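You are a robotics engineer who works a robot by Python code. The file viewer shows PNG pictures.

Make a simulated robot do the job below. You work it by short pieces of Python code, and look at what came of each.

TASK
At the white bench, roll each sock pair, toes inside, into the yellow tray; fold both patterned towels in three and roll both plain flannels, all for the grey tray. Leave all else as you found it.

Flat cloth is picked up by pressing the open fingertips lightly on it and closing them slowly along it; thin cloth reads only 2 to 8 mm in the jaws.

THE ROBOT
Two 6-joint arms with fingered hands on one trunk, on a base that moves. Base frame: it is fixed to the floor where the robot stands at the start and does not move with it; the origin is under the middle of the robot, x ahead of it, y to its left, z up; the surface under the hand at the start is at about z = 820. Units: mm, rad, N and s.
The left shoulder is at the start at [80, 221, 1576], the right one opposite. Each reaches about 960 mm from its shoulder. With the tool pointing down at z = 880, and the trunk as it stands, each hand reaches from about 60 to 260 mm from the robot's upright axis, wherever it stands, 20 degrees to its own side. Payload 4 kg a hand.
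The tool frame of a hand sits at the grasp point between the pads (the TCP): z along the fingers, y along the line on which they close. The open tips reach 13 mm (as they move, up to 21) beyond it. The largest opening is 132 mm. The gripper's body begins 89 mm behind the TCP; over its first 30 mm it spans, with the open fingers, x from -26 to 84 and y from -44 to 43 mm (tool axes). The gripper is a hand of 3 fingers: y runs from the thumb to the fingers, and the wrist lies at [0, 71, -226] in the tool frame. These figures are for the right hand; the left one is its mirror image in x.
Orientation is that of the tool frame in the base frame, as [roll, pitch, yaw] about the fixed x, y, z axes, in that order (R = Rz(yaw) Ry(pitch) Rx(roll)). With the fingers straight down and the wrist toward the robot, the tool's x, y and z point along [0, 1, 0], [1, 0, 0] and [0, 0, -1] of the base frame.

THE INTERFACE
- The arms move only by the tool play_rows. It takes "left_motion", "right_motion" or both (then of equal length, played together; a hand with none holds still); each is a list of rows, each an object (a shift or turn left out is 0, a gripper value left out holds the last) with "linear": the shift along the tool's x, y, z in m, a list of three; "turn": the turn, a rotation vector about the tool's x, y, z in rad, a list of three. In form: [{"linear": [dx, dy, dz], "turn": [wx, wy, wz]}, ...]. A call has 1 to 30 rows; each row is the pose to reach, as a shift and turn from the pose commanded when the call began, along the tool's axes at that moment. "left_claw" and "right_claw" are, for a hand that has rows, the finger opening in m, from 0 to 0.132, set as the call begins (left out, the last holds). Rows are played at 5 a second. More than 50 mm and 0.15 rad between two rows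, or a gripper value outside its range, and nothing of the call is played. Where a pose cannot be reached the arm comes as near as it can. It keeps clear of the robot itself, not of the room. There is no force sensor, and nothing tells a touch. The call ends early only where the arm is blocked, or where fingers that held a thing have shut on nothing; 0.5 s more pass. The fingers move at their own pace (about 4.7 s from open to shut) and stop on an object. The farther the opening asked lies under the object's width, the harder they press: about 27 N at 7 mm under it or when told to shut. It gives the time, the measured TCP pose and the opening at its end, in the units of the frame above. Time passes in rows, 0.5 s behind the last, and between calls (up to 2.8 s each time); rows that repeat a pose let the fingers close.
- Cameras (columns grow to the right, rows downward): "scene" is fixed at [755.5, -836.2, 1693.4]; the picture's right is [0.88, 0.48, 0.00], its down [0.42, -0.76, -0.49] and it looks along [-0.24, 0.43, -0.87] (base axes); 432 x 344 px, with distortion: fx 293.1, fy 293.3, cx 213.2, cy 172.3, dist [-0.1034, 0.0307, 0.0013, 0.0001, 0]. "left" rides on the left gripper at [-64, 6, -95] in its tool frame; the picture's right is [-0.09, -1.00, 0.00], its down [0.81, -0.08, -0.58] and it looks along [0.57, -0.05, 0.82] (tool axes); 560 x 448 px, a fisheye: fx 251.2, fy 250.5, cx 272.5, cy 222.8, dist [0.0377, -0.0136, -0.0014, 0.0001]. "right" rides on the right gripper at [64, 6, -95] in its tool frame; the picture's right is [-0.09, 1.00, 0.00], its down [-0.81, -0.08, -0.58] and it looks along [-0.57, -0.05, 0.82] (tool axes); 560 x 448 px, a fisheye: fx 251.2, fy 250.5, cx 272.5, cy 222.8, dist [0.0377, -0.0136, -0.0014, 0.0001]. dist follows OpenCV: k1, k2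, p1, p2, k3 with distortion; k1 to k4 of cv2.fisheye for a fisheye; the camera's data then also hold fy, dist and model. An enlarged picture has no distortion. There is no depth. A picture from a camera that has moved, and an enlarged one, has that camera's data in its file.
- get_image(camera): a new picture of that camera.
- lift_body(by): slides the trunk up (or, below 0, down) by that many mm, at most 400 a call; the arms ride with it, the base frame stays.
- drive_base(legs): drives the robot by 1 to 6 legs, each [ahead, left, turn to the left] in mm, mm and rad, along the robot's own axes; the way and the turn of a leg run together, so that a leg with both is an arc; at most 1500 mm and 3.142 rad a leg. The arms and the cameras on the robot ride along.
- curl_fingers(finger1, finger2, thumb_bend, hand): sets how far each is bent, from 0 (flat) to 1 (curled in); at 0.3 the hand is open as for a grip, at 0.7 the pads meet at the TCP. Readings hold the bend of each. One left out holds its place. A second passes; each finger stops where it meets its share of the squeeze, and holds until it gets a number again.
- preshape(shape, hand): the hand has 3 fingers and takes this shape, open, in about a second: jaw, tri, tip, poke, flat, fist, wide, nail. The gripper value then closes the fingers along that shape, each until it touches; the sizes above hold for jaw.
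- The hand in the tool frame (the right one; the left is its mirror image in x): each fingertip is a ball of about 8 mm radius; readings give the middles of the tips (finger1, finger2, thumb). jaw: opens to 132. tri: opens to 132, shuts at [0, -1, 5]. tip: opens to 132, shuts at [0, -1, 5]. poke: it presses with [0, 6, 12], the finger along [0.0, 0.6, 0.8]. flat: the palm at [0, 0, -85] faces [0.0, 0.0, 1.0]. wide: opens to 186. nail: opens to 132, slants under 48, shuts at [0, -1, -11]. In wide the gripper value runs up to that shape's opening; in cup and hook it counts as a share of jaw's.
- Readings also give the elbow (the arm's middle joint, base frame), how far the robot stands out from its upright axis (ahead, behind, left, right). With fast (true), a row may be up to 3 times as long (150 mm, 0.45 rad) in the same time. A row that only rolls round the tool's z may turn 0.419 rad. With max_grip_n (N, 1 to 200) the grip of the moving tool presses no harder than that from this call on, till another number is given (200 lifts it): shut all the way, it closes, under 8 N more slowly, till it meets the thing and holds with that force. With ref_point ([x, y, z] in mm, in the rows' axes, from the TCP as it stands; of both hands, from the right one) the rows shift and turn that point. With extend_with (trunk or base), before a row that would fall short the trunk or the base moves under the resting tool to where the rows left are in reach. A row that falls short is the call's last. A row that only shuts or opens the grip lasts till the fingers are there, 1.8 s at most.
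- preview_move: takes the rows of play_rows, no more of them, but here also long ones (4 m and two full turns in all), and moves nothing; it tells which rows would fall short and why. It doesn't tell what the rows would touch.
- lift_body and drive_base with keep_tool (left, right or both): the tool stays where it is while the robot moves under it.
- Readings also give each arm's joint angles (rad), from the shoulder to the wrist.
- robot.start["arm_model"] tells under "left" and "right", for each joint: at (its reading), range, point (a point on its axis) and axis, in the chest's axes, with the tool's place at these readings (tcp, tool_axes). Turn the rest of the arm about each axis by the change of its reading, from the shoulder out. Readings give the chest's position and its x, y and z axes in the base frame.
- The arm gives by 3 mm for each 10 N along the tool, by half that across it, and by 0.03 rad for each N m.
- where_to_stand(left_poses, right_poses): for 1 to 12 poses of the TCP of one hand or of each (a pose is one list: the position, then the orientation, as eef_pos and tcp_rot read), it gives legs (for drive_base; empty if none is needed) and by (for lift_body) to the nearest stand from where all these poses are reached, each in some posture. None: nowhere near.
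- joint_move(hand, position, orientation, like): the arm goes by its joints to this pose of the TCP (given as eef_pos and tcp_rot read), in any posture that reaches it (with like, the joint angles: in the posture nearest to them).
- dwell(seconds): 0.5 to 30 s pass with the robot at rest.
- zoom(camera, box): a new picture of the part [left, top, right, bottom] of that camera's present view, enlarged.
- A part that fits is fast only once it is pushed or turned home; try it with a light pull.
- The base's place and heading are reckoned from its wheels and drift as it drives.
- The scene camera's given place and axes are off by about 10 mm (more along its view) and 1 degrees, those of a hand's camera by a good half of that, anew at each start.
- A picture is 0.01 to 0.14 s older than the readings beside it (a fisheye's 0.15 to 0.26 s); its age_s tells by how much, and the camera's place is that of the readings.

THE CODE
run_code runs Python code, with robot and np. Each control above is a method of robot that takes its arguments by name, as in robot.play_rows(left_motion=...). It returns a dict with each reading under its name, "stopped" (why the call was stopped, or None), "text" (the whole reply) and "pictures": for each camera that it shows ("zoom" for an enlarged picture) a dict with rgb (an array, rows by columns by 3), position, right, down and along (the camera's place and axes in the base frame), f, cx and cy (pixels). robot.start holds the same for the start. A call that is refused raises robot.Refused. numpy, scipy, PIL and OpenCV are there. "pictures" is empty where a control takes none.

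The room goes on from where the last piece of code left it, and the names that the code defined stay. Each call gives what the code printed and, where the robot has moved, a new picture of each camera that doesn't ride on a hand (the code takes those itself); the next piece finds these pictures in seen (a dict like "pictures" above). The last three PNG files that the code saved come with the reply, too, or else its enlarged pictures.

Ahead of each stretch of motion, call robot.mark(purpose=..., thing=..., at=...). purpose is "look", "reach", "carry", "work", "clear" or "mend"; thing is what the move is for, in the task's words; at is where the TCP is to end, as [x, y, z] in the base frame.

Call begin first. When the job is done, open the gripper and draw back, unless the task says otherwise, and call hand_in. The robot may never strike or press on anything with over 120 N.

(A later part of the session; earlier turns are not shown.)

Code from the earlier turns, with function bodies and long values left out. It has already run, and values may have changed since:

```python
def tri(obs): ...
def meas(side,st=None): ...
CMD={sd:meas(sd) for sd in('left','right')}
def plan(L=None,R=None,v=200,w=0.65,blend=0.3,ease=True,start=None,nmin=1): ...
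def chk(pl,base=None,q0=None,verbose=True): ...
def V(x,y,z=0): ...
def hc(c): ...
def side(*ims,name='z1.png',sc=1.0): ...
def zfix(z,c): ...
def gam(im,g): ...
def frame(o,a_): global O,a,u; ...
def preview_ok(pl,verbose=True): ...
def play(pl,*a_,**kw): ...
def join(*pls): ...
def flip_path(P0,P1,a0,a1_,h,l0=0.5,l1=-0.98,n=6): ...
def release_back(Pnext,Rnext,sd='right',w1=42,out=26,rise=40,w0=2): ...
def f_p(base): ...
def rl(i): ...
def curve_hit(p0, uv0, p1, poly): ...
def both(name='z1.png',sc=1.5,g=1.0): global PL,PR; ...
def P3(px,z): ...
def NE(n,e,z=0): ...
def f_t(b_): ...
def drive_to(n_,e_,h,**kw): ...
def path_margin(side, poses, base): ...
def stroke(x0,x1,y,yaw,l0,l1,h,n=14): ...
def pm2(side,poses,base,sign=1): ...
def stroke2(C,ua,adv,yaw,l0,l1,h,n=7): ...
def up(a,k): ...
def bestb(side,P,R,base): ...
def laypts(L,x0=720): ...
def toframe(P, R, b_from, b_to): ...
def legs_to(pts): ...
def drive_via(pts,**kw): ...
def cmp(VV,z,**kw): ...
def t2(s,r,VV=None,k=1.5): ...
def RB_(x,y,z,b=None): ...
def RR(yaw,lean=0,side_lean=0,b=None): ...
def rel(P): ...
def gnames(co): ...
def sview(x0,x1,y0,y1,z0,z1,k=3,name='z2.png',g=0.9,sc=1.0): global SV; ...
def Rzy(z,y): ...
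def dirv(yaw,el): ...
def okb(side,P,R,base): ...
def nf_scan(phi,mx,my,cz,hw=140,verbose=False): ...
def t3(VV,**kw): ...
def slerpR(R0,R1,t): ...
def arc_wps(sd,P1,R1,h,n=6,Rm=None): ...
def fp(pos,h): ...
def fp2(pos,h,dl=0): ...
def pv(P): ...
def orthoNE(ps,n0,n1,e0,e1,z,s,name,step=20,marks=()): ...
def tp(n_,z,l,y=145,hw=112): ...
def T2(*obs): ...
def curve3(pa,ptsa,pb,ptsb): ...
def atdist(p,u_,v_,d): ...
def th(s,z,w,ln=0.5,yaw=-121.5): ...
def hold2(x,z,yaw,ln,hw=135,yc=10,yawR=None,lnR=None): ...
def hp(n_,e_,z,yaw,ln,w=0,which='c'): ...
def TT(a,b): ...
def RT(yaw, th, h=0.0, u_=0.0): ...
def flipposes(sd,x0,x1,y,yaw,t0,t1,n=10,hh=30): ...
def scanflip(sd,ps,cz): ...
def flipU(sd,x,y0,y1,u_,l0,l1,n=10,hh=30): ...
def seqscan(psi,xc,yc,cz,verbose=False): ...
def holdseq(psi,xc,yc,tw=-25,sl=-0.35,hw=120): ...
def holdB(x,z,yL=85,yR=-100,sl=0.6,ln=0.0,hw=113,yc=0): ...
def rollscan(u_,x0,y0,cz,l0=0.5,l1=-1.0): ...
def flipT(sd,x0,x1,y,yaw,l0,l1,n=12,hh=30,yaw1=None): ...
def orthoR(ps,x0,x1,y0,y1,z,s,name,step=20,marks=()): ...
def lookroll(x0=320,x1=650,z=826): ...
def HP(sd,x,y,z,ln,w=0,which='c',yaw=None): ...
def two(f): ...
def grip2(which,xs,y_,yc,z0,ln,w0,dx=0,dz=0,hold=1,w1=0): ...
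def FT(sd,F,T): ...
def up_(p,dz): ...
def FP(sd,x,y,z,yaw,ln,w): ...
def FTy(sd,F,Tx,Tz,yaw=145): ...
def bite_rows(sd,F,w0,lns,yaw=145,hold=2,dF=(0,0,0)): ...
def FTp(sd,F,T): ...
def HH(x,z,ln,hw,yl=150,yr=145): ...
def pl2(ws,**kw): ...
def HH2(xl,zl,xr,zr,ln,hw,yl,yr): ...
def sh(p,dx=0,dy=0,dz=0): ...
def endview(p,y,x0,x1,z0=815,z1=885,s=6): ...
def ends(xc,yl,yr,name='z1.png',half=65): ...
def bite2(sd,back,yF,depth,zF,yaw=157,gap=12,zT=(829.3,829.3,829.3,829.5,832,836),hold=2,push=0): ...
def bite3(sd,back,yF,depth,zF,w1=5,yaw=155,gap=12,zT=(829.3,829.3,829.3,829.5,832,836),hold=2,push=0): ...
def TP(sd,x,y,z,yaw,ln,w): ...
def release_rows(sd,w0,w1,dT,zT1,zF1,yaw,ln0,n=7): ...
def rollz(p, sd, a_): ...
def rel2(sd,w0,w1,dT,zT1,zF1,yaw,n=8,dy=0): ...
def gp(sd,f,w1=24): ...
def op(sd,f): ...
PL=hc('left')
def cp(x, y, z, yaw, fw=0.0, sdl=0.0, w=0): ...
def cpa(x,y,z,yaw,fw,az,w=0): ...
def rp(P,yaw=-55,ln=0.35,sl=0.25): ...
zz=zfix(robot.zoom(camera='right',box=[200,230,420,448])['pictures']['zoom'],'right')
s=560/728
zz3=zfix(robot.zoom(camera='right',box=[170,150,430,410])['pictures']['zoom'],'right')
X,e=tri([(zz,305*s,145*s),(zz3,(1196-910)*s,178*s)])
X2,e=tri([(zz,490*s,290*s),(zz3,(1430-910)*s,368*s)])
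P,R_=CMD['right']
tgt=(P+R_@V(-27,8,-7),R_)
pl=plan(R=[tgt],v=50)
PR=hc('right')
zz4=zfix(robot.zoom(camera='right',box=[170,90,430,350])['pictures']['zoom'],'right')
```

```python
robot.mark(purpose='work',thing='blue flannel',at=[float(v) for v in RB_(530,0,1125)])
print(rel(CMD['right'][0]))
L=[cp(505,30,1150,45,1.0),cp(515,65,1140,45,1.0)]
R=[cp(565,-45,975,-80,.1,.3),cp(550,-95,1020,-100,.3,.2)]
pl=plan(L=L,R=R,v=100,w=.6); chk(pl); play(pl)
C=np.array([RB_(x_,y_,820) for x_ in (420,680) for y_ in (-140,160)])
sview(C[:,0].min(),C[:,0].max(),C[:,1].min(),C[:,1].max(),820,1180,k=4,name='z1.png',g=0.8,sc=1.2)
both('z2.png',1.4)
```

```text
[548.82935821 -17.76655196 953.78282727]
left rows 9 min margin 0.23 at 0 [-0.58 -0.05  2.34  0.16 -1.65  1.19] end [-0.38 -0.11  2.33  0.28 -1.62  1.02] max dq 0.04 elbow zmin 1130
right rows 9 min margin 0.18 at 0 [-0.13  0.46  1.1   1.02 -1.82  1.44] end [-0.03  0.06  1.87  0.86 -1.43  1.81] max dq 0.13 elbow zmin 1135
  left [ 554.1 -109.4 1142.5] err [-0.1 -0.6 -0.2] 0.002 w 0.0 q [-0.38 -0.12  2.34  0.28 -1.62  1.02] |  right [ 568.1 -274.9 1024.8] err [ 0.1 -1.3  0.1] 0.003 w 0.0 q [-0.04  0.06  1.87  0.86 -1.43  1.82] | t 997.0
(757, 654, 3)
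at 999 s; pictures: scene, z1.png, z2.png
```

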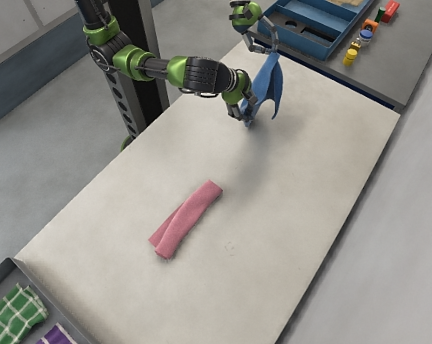

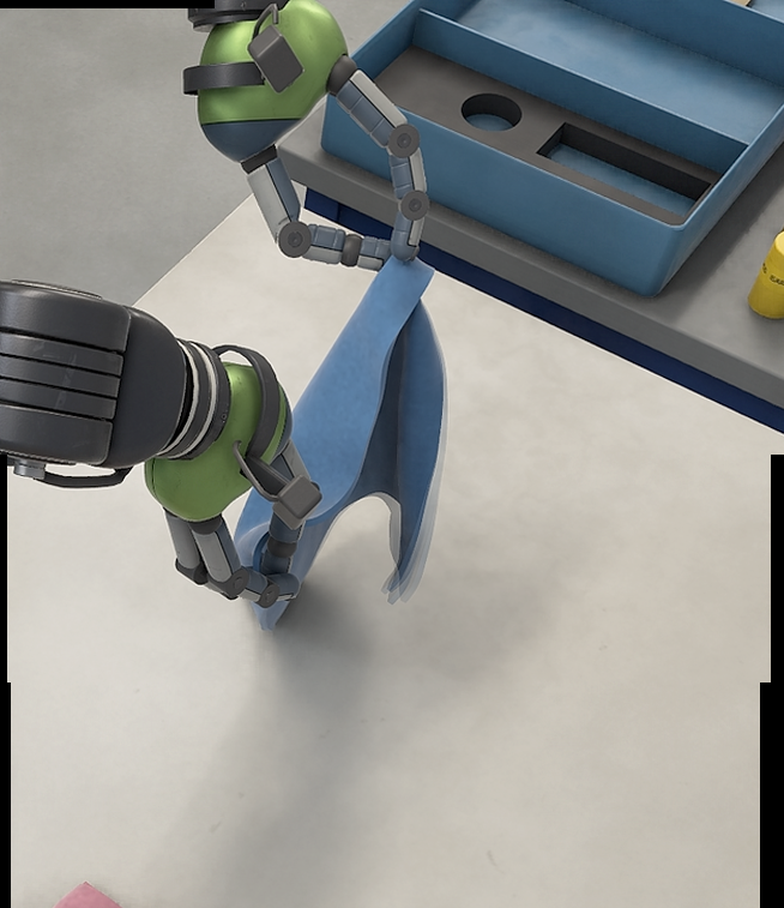

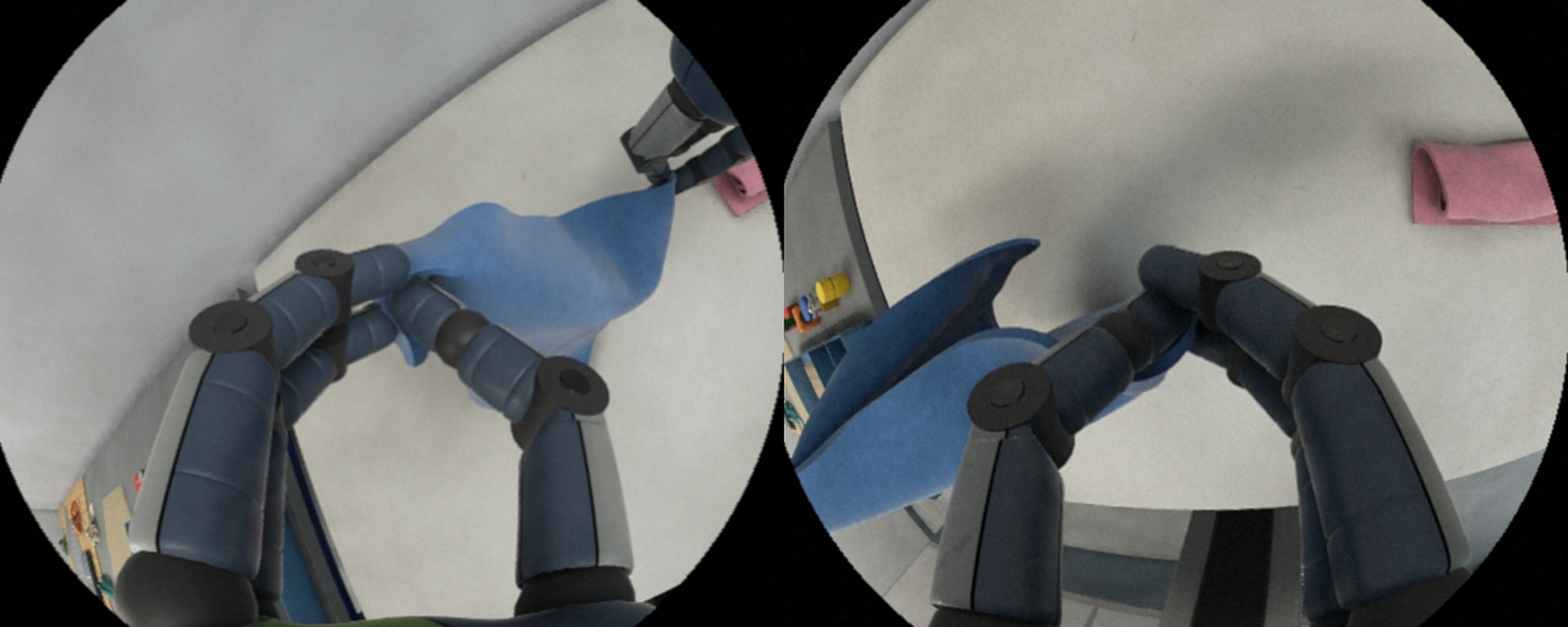

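```python
L=[cp(518,95,1130,45,1.0),cp(520,114,1122,45,1.0)]
R=[cp(535,-113,1075,-112,.5,.1),cp(520,-114,1122,-120,.65,0)]
pl=plan(L=L,R=R,v=100,w=.6); chk(pl); play(pl)
sview(C[:,0].min(),C[:,0].max(),C[:,1].min(),C[:,1].max(),820,1180,k=4,name='z1.png',g=0.8,sc=1.2)
both('z2.png',1.4)
```

```text
left rows 8 min margin 0.23 at 1 [-0.35 -0.12  2.33  0.29 -1.62  0.99] end [-0.21 -0.16  2.32  0.37 -1.61  0.87] max dq 0.03 elbow zmin 1130
right rows 8 min margin 0.24 at 7 [-0.16 -0.18  2.32  0.51 -1.11  2.06] end [-0.16 -0.18  2.32  0.51 -1.11  2.06] max dq 0.09 elbow zmin 1130
  left [ 565.7  -62.  1124.7] err [-0.6 -0.9 -0. ] 0.002 w 0.0 q [-0.2  -0.17  2.33  0.37 -1.61  0.87] |  right [ 534.2 -287.9 1125.6] err [ 0.1 -1.1 -0.4] 0.003 w 0.0 q [-0.17 -0.18  2.32  0.51 -1.11  2.06] | t 1000.9
(757, 654, 3)
at 1003 s; pictures: scene, z1.png, z2.png
```

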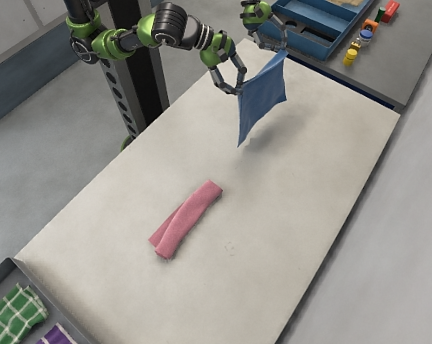

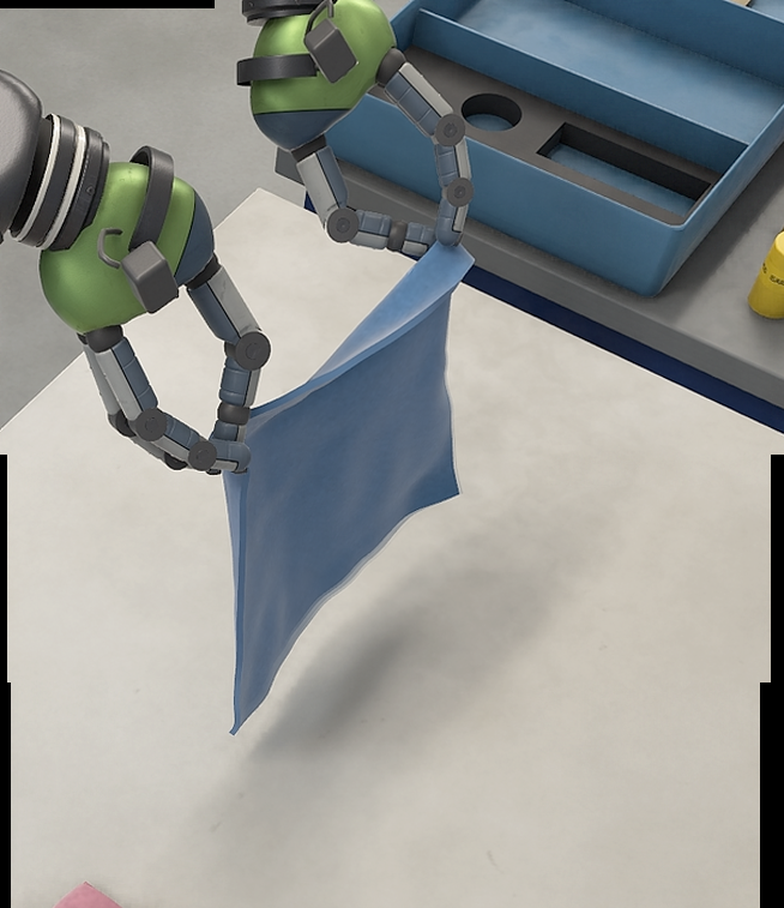

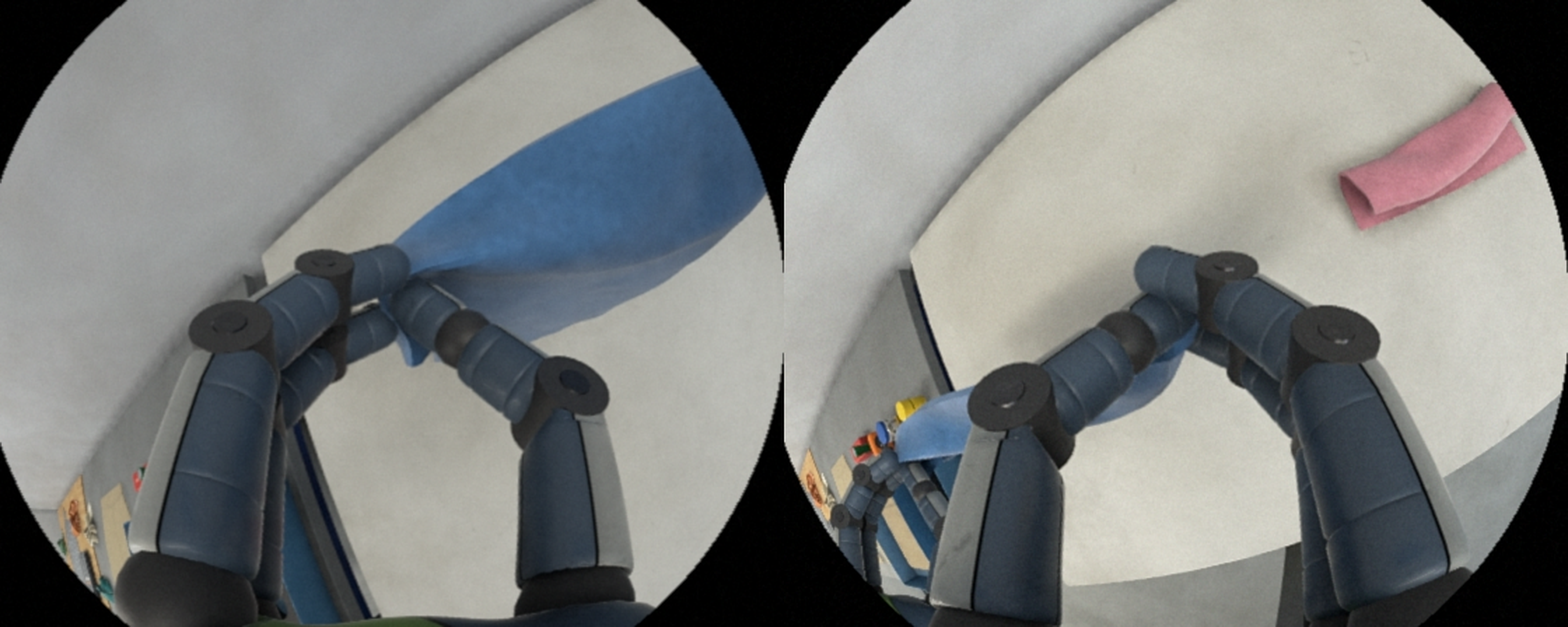

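```python
robot.mark(purpose='carry',thing='blue flannel',at=[float(v) for v in RB_(760,0,850)])
L=[cp(528,116,1068,45,1.0),cp(570,118,1030,45,.95),cp(645,118,955,48,.9),cp(725,118,876,50,.85),cp(758,118,850,50,.85)]
R=[cp(530,-116,1080,-120,.65),cp(575,-118,1042,-120,.65),cp(655,-118,962,-120,.65),cp(742,-118,878,-120,.65),cp(775,-118,850,-120,.68)]
pl=plan(L=L,R=R,v=130,w=.6); chk(pl); print(preview_ok(pl))
```

```text
left rows 18 min margin 0.20 at 17 [-0.09  0.66  0.41  0.7  -0.8   0.31] end [-0.09  0.66  0.41  0.7  -0.8   0.31] max dq 0.21 elbow zmin 1130
right rows 18 min margin -9.00 at 16 [-0.08  0.53  0.6   1.5  -0.52  0.77] end [-0.08  0.53  0.6   1.5  -0.52  0.77] max dq 0.29 elbow zmin 1130
right hand would fall short: row 18 (row 18: the arm is stretched; short by 5.0 mm and 0.0 rad; the last pose is in reach with the trunk moved by -100.0 mm; with extend_with the robot looks for a place from which the rows are in reach)
left fingertips at the last pose, as now bent (base frame): [[812.0, -100.0, 859.0], [803.0, -83.0, 844.0], [800.0, -99.0, 847.0]]
right fingertips at the last pose, as now bent (base frame): [[796.0, -335.0, 858.0], [779.0, -328.0, 840.0], [788.0, -329.0, 852.0]]
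False
at 1003 s; pictures: scene
```

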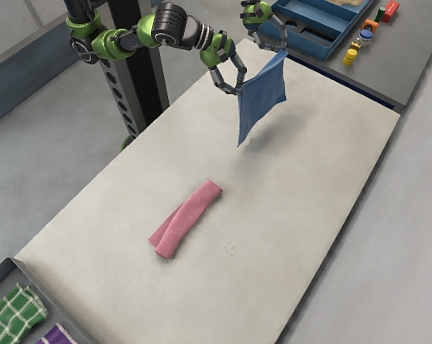

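```python
L=[cp(522,116,1068,45,1.0),cp(562,118,1030,45,.95),cp(636,118,955,48,.9),cp(714,118,878,50,.85),cp(746,118,852,50,.85)]
R=[cp(523,-116,1080,-120,.65),cp(566,-118,1042,-120,.65),cp(645,-118,962,-120,.65),cp(730,-118,880,-120,.62),cp(762,-118,853,-120,.62)]
pl=plan(L=L,R=R,v=130,w=.6); chk(pl); play(pl)
C=np.array([RB_(x_,y_,820) for x_ in (460,820) for y_ in (-170,170)])
sview(C[:,0].min(),C[:,0].max(),C[:,1].min(),C[:,1].max(),820,900,k=4,name='z1.png',g=0.8,sc=1.4)
both('z3.png',1.2); orthoR([SV,PL,PR],470,810,-170,170,824,1.75,'z2.png')
```

```text
left rows 18 min margin 0.26 at 0 [-0.21 -0.17  2.31  0.37 -1.59  0.86] end [-0.09  0.56  0.61  0.65 -0.87  0.39] max dq 0.18 elbow zmin 1130
right rows 18 min margin 0.24 at 17 [-0.08  0.61  0.45  1.54 -0.53  0.72] end [-0.08  0.61  0.45  1.54 -0.53  0.72] max dq 0.21 elbow zmin 1130
  left [790.3 -90.9 854.7] err [-0.6 -0.6 -0.6] 0.003 w 0.0 q [-0.09  0.52  0.68  0.63 -0.9   0.41] |  right [ 772.6 -327.   857.6] err [-0.4 -0.8  0.5] 0.003 w 0.0 q [-0.08  0.56  0.54  1.47 -0.53  0.81] | t 1008.1
(578, 642, 3)
at 1008 s; pictures: scene, z1.png, z3.png, z2.png
```

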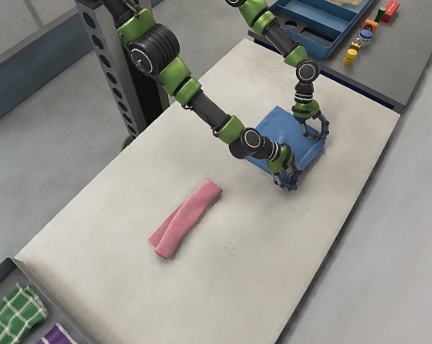

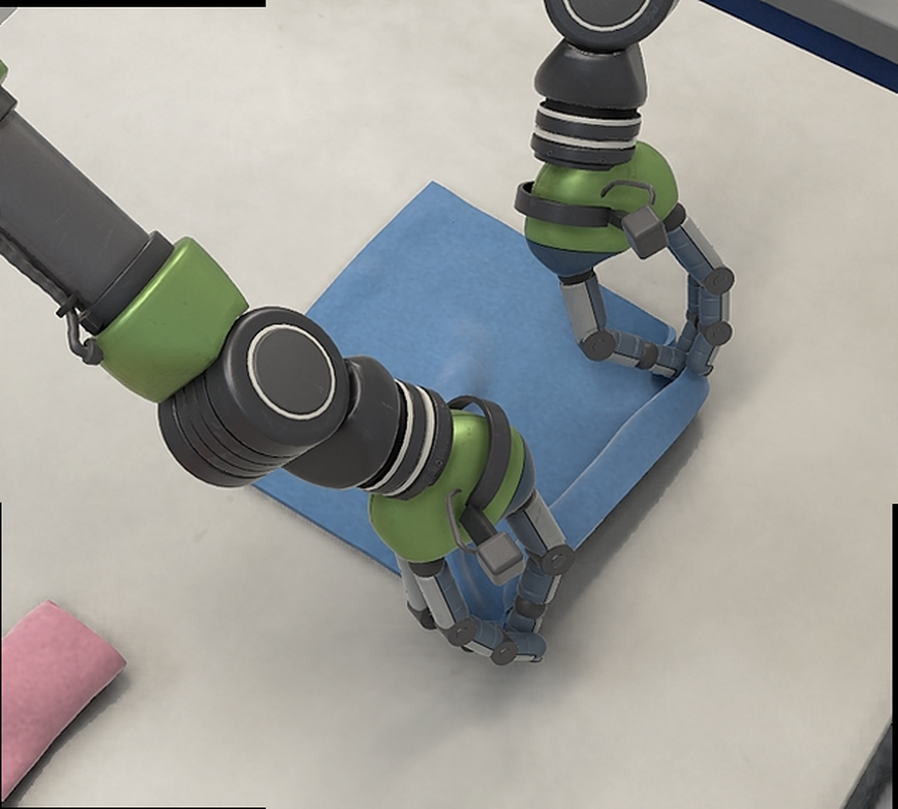

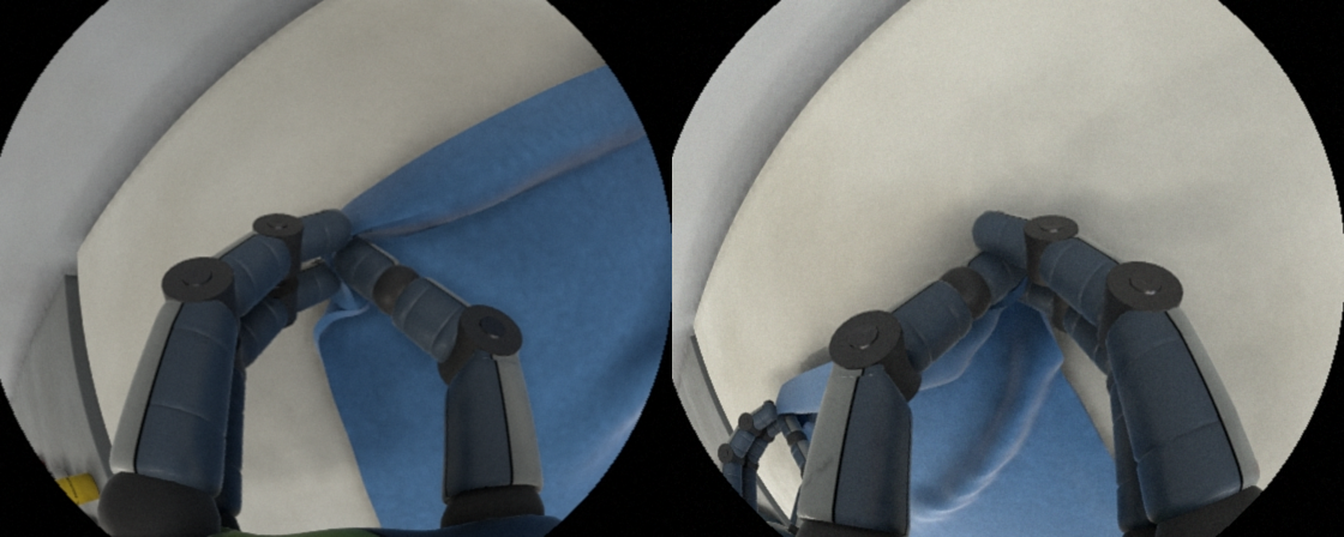

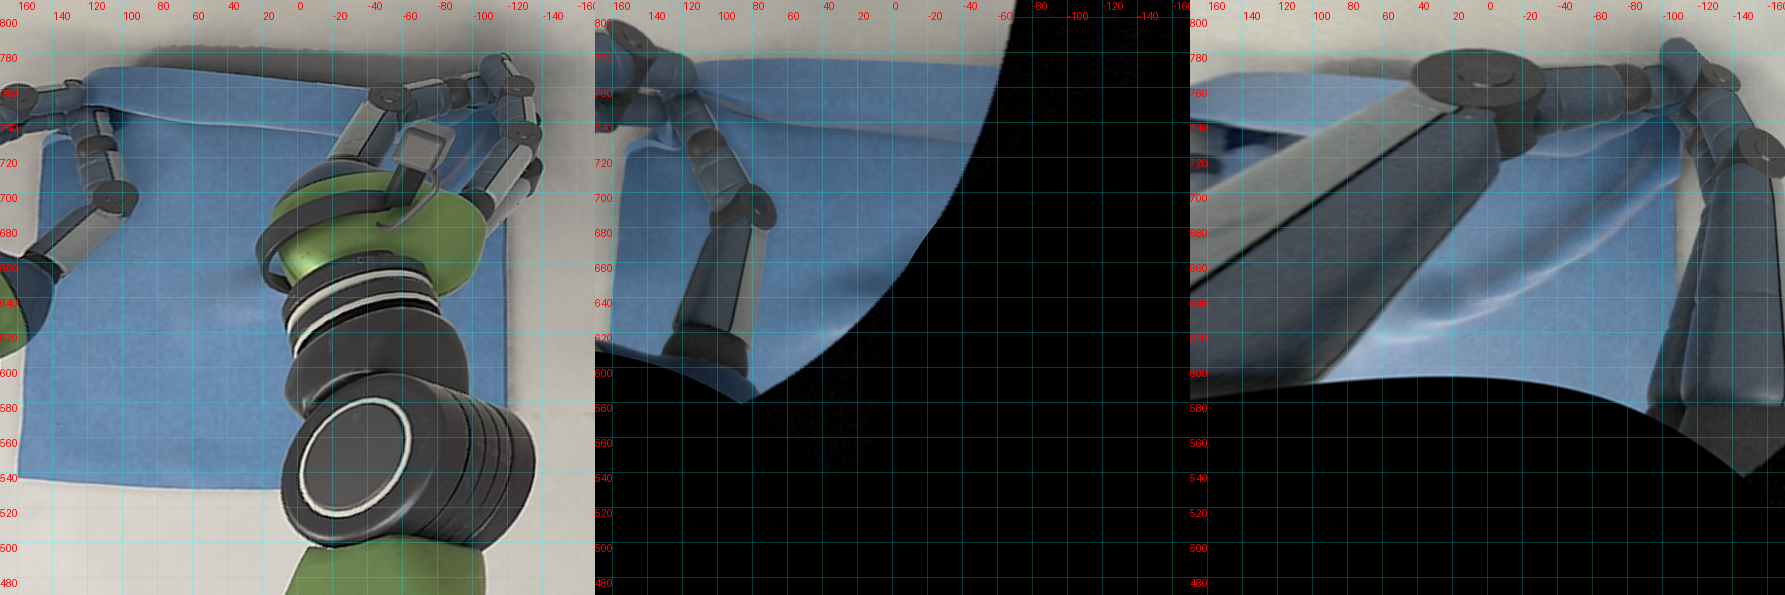

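```python
robot.mark(purpose='reach',thing='blue flannel',at=[float(v) for v in RB_(571,22,835)])
YC=22
L0=[sh(CMD['left'],0,0,3),sh(CMD['left'],0,2,8)]
R0_=[sh(CMD['right'],-2,-2,3),sh(CMD['right'],-4,-4,8)]
p1=plan(L=L0,R=R0_,v=60,nmin=4)
L=[cp(735,128,905,58,.75),cp(650,135,925,110,.35),HP('left',572,133,885,0,yaw=159)]
R=[cp(745,-122,905,-124,.55),cp(655,-105,925,-142,.25),HP('right',570,-88,885,0,yaw=156)]
p2=plan(L=L,R=R,v=170,w=.72,start={sd:p1[sd][-1] for sd in p1})
pl={sd:p1[sd]+p2[sd] for sd in p1}; chk(pl); play(pl,lc=34,rc=34)
sview(C[:,0].min(),C[:,0].max(),C[:,1].min(),C[:,1].max(),820,900,k=4,name='z1.png',g=0.8,sc=1.4)
both('z3.png',1.2); orthoR([SV,PL,PR],490,830,-150,190,823.5,1.75,'z2.png')
```

```text
left rows 22 min margin 0.13 at 21 [-0.15  0.14  1.47  0.17 -0.93  2.87] end [-0.15  0.14  1.47  0.17 -0.93  2.87] max dq 0.18 elbow zmin 1141
right rows 22 min margin 0.09 at 21 [-0.23  0.15  1.45  0.15 -0.92  2.91] end [-0.23  0.15  1.45  0.15 -0.92  2.91] max dq 0.26 elbow zmin 1143
  left [623.9 -51.  890. ] err [-0.8 -0.5  0. ] 0.004 w 35.3 q [-0.14  0.13  1.48  0.18 -0.94  2.86] |  right [ 590.  -269.8  890.2] err [-0.4 -1.   0.2] 0.003 w 33.6 q [-0.24  0.16  1.45  0.15 -0.92  2.91] | t 1013.5
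(578, 642, 3)
at 1013 s; pictures: scene, z1.png, z3.png, z2.png
```

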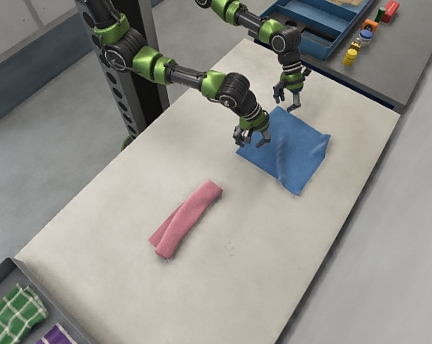

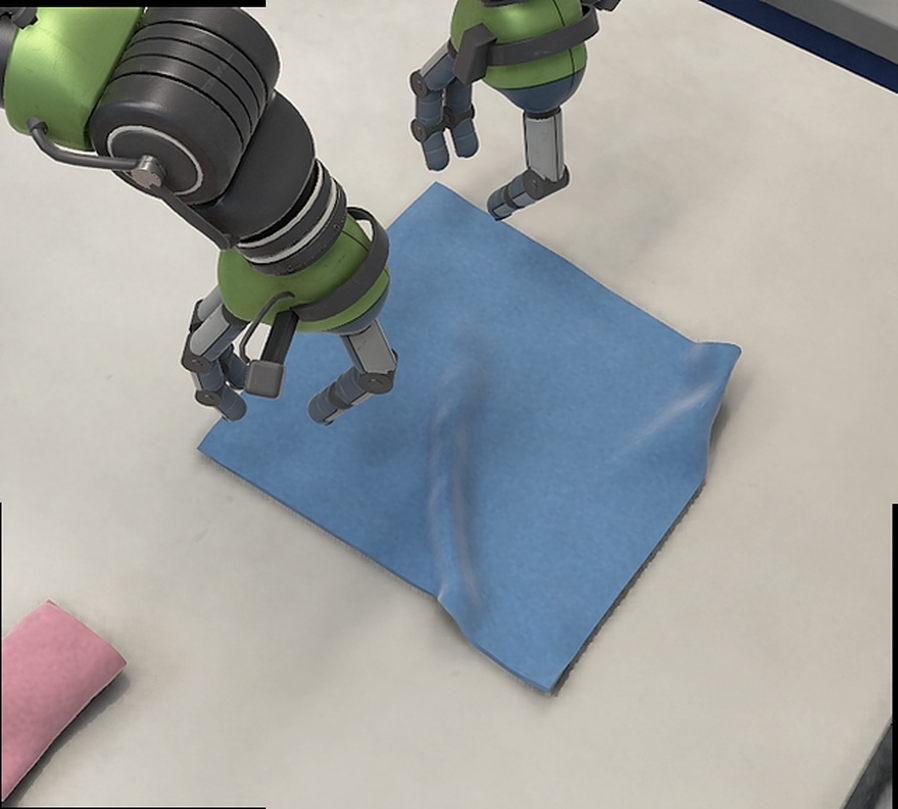

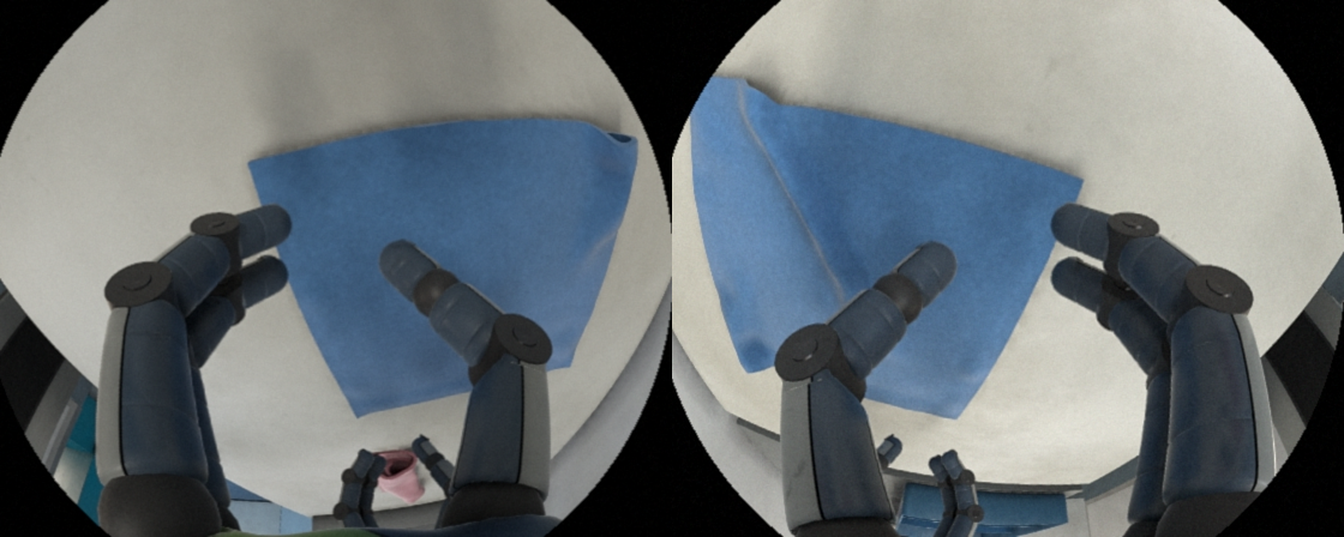

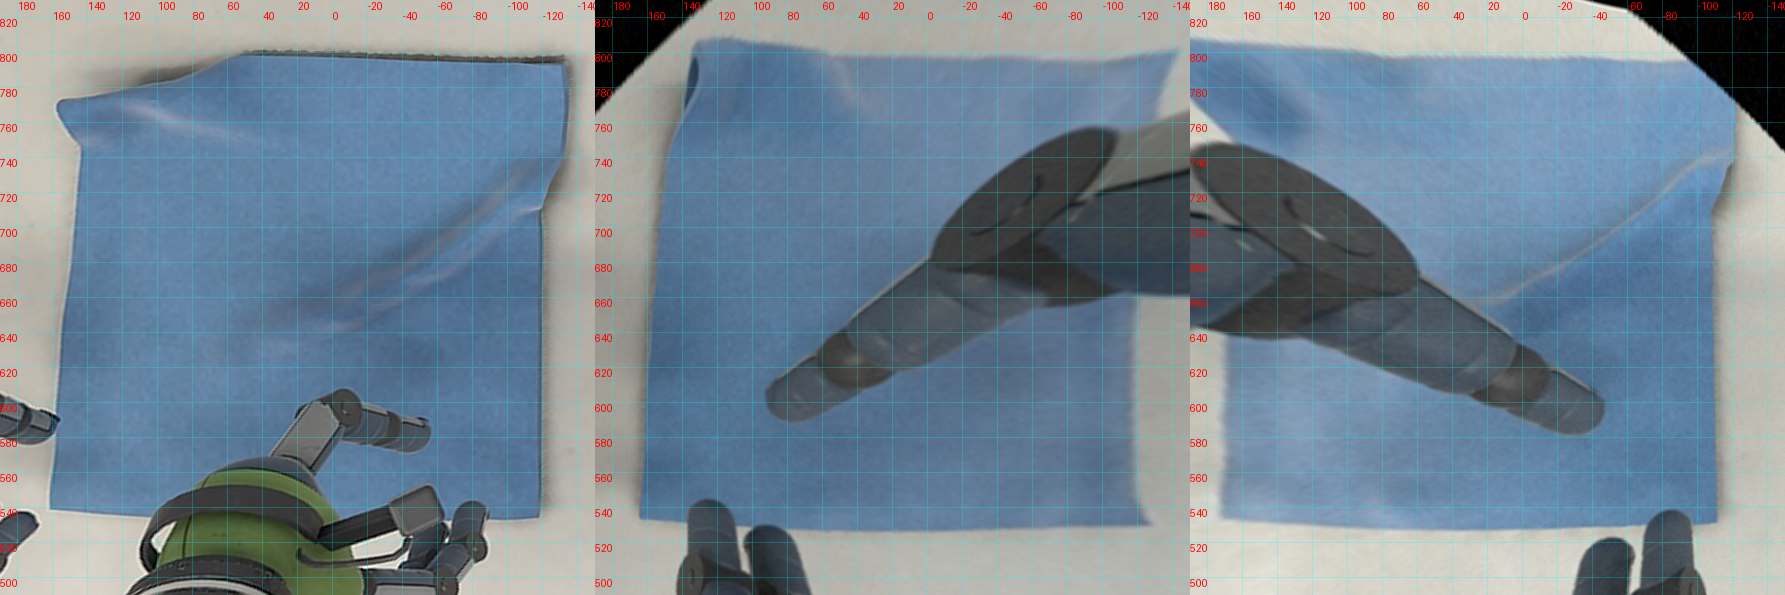

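```python
YC=27; hw=111
gL=HP('left',568,YC+hw,829.6,0,yaw=160); gR=HP('right',566,YC-hw,829.6,0,yaw=156)
pl=plan(L=[up_(gL,15),gL],R=[up_(gR,15),gR],v=70); chk(pl); play(pl)
rows={'left':[gL]*8,'right':[gR]*8}; play(rows,lc=0,rc=0)
both('z1.png',1.4)
```

```text
left rows 7 min margin 0.13 at 0 [-0.15  0.14  1.46  0.17 -0.92  2.87] end [-0.14  0.15  1.29  0.19 -0.76  2.84] max dq 0.04 elbow zmin 1141
right rows 7 min margin 0.09 at 0 [-0.23  0.16  1.44  0.15 -0.91  2.91] end [-0.24  0.18  1.26  0.16 -0.75  2.89] max dq 0.04 elbow zmin 1143
  left [620.8 -45.6 836.9] err [-0.7 -0.6  2.3] 0.004 w 35.0 q [-0.13  0.14  1.31  0.2  -0.78  2.83] |  right [ 587.3 -264.9  836.9] err [ 0.3 -0.6  2.3] 0.003 w 33.8 q [-0.25  0.18  1.26  0.16 -0.76  2.89] | t 1015.4
  left [621.3 -45.8 837.1] err [-0.2 -0.8  2.5] 0.004 w 0.0 q [-0.13  0.14  1.31  0.2  -0.77  2.83] |  right [ 587.8 -264.6  837.2] err [ 0.8 -0.3  2.6] 0.004 w 1.0 q [-0.25  0.18  1.26  0.17 -0.76  2.89] | t 1019.4
at 1019 s; pictures: scene, z1.png
```

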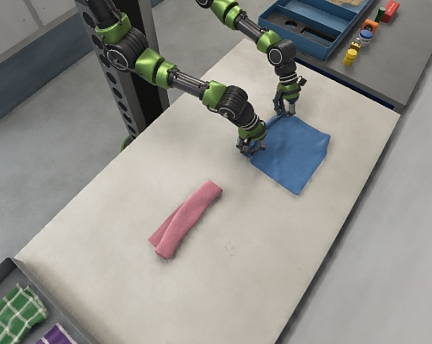

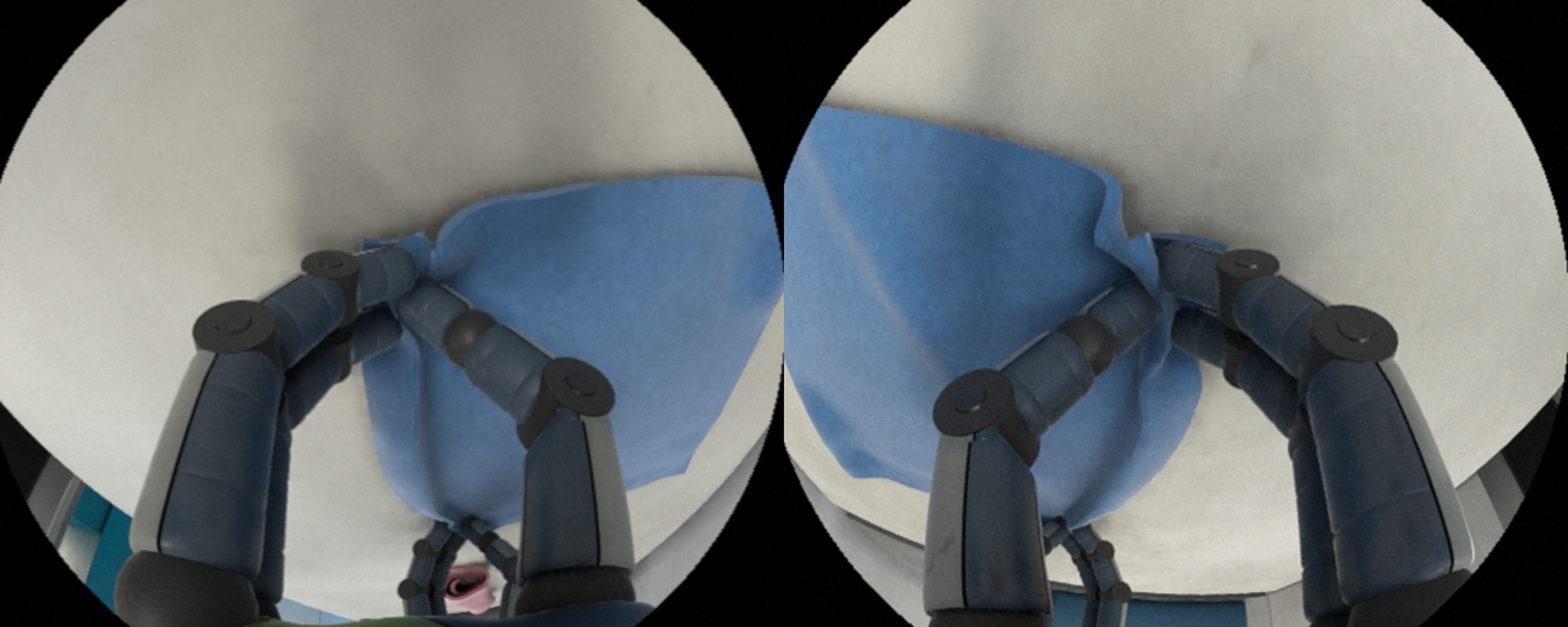

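```python
zl=robot.zoom(camera='left',box=[220,120,380,280])['pictures']['zoom']['rgb']; zr=robot.zoom(camera='right',box=[180,120,340,280])['pictures']['zoom']['rgb']
side(gam(zl,.7),gam(zr,.7),name='z1.png',sc=1.5)
```

```text
at 1019 s; pictures: z1.png
```

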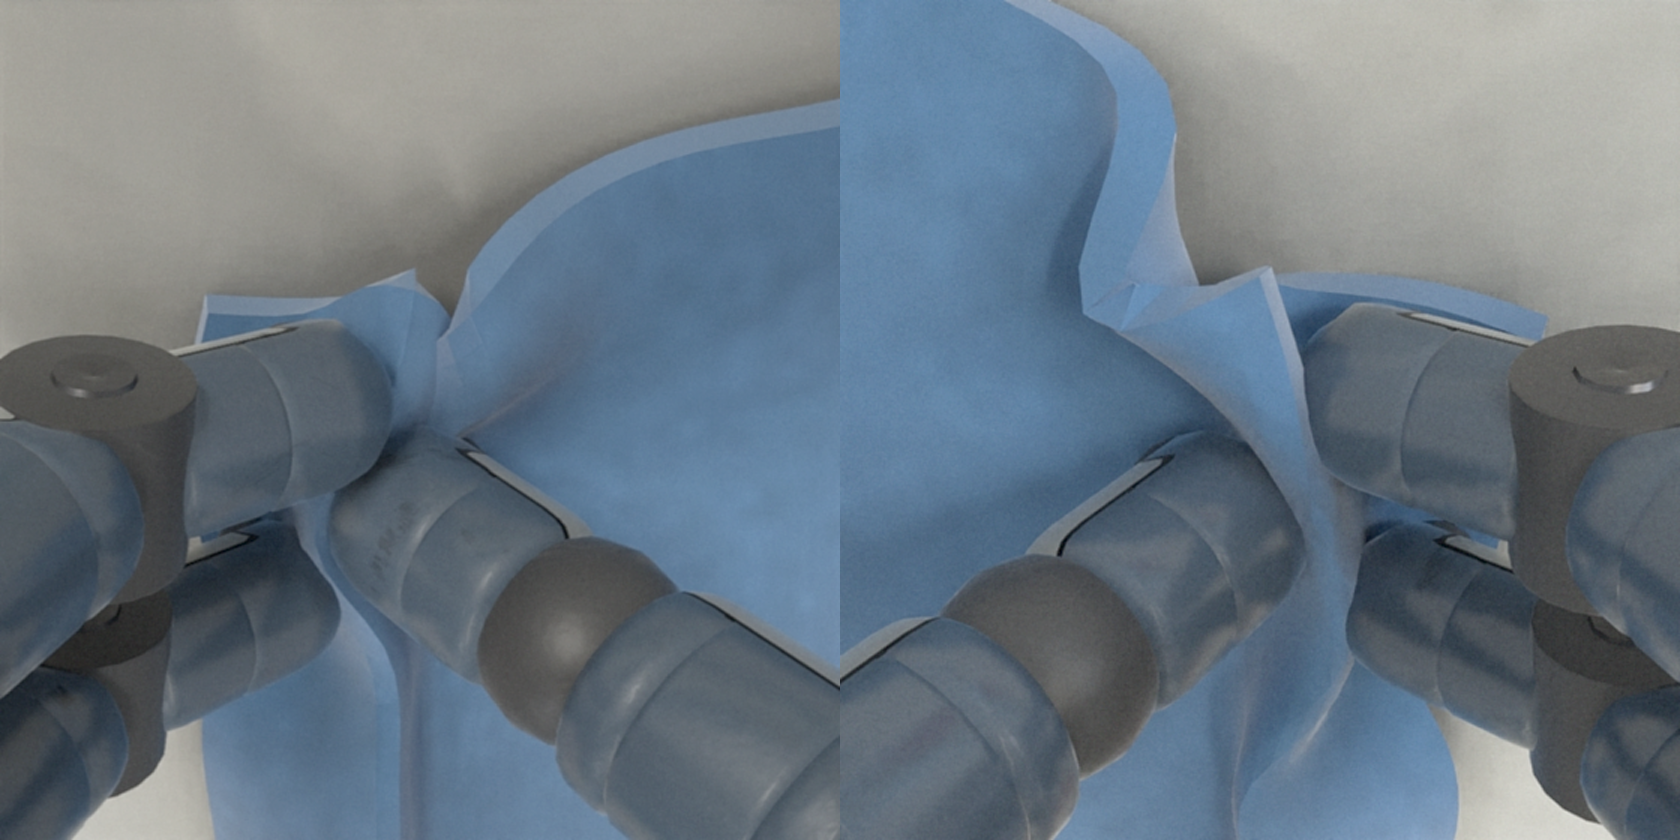

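```python
robot.mark(purpose='work',thing='blue flannel',at=[float(v) for v in RB_(450,0,1090)])
ws=[HH(567,870,.05,111,158,155)]
YC=18; ws.append(HH(555,960,.25,111,152,151))
pl=pl2(ws,v=110,w=.5); chk(pl); play(pl)
both('z2.png',1.4)
C=np.array([RB_(x_,y_,820) for x_ in (420,800) for y_ in (-170,170)])
sview(C[:,0].min(),C[:,0].max(),C[:,1].min(),C[:,1].max(),820,1000,k=4,name='z1.png',g=0.8,sc=1.3)
```

```text
left rows 9 min margin 0.17 at 0 [-0.14  0.15  1.3   0.2  -0.77  2.84] end [-0.09 -0.03  1.81  0.41 -0.92  2.65] max dq 0.09 elbow zmin 1131
right rows 9 min margin 0.12 at 0 [-0.24  0.17  1.27  0.17 -0.76  2.88] end [-0.17 -0.02  1.8   0.35 -0.89  2.72] max dq 0.09 elbow zmin 1131
  left [605.9 -51.9 964.2] err [-0.4 -0.7 -0.6] 0.004 w 0.0 q [-0.09 -0.04  1.82  0.4  -0.92  2.65] |  right [ 574.2 -273.1  964.5] err [ 0.6 -1.1 -0.3] 0.003 w 1.0 q [-0.18 -0.02  1.8   0.34 -0.89  2.73] | t 1021.8
(674, 723, 3)
at 1022 s; pictures: scene, z2.png, z1.png
```

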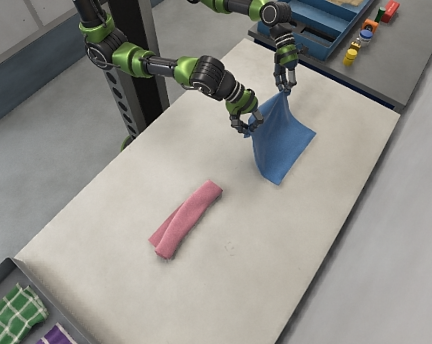

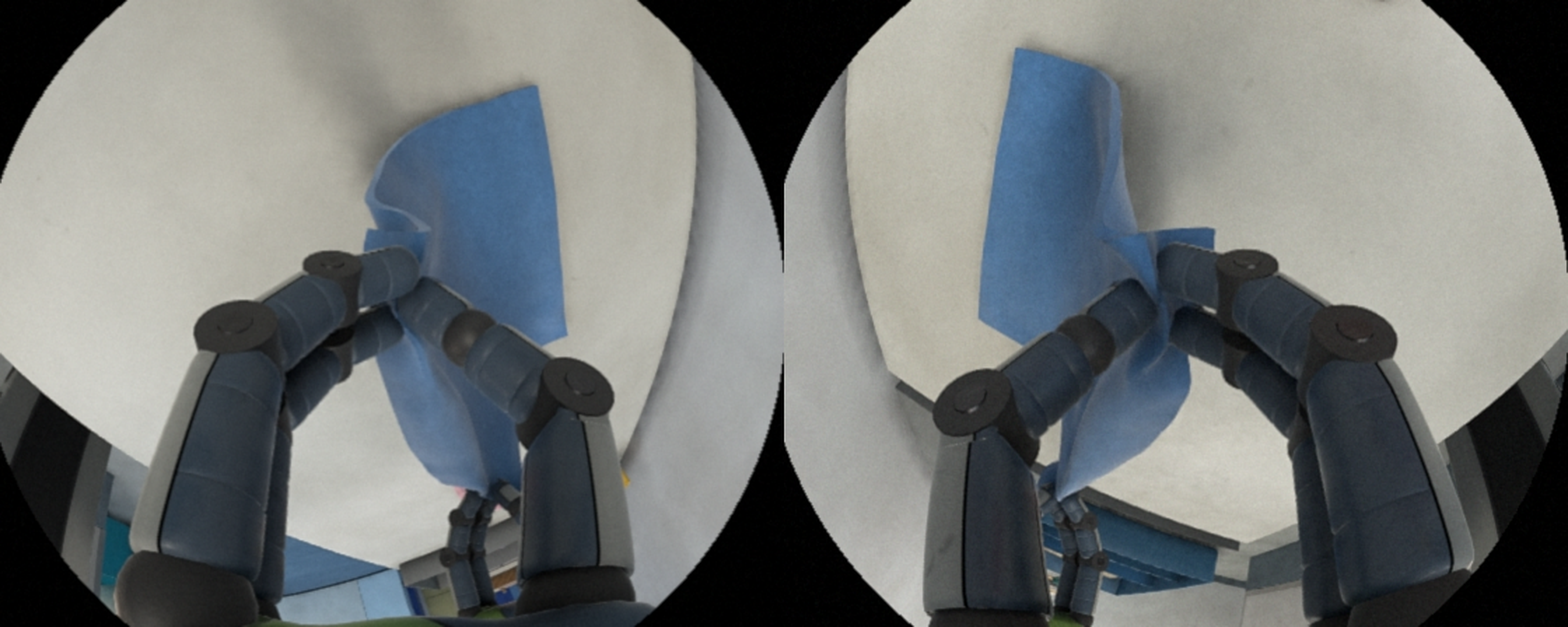

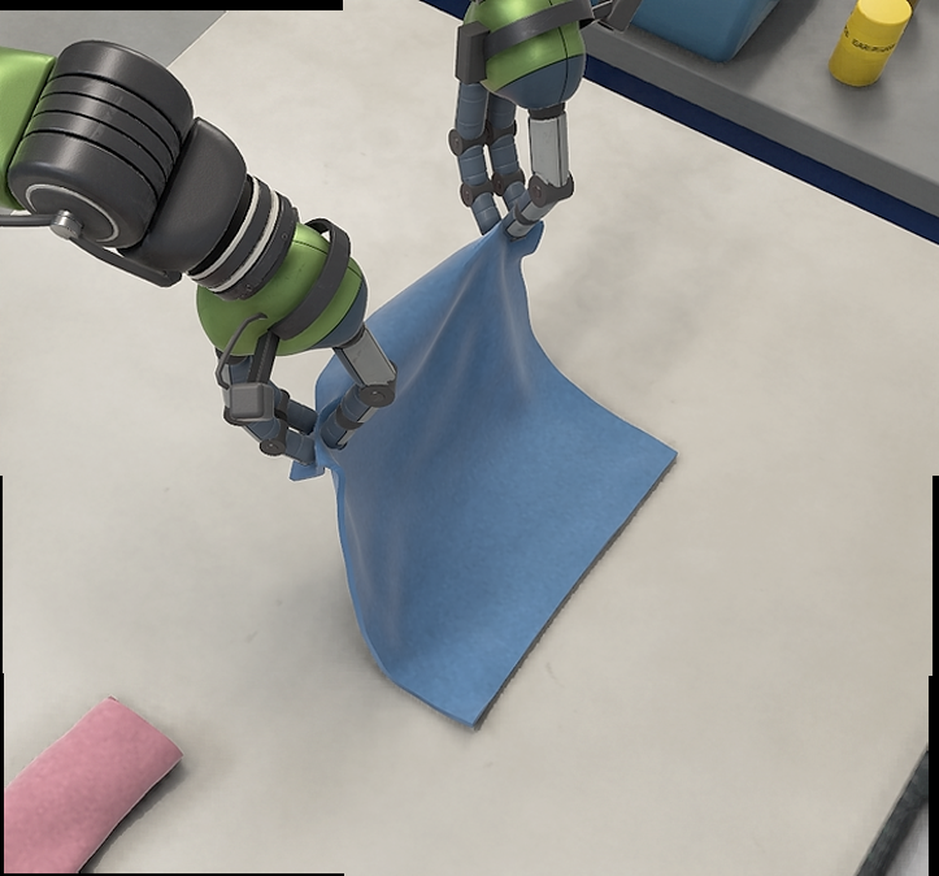

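```python
YC=8; ws=[HH(505,1045,.42,113,148,148)]
YC=0; ws.append(HH(450,1092,.5,114,146,146))
pl=pl2(ws,v=120,w=.5); chk(pl); play(pl)
both('z2.png',1.4)
C=np.array([RB_(x_,y_,820) for x_ in (380,640) for y_ in (-170,170)])
sview(C[:,0].min(),C[:,0].max(),C[:,1].min(),C[:,1].max(),820,1130,k=4,name='z1.png',g=0.8,sc=1.3)
zl=robot.zoom(camera='left',box=[180,120,440,380])['pictures']['zoom']['rgb']; zr=robot.zoom(camera='right',box=[120,120,380,380])['pictures']['zoom']['rgb']
side(gam(zl,.7),gam(zr,.7),name='z3.png',sc=1.5)
```

```text
left rows 10 min margin 0.18 at 9 [-0.05 -0.35  2.38  0.61 -0.99  2.56] end [-0.05 -0.35  2.38  0.61 -0.99  2.56] max dq 0.08 elbow zmin 1130
right rows 10 min margin 0.18 at 9 [-0.04 -0.35  2.38  0.63 -1.    2.54] end [-0.04 -0.35  2.38  0.63 -1.    2.54] max dq 0.08 elbow zmin 1130
  left [ 498.5  -50.6 1096.1] err [-1.  -0.8 -0.3] 0.007 w 0.0 q [-0.04 -0.35  2.39  0.61 -1.    2.55] |  right [ 465.8 -278.9 1096.2] err [ 0.1 -0.9 -0.2] 0.006 w 1.0 q [-0.05 -0.35  2.38  0.62 -1.    2.56] | t 1024.3
(717, 647, 3)
at 1027 s; pictures: scene, z2.png, z1.png, z3.png
```

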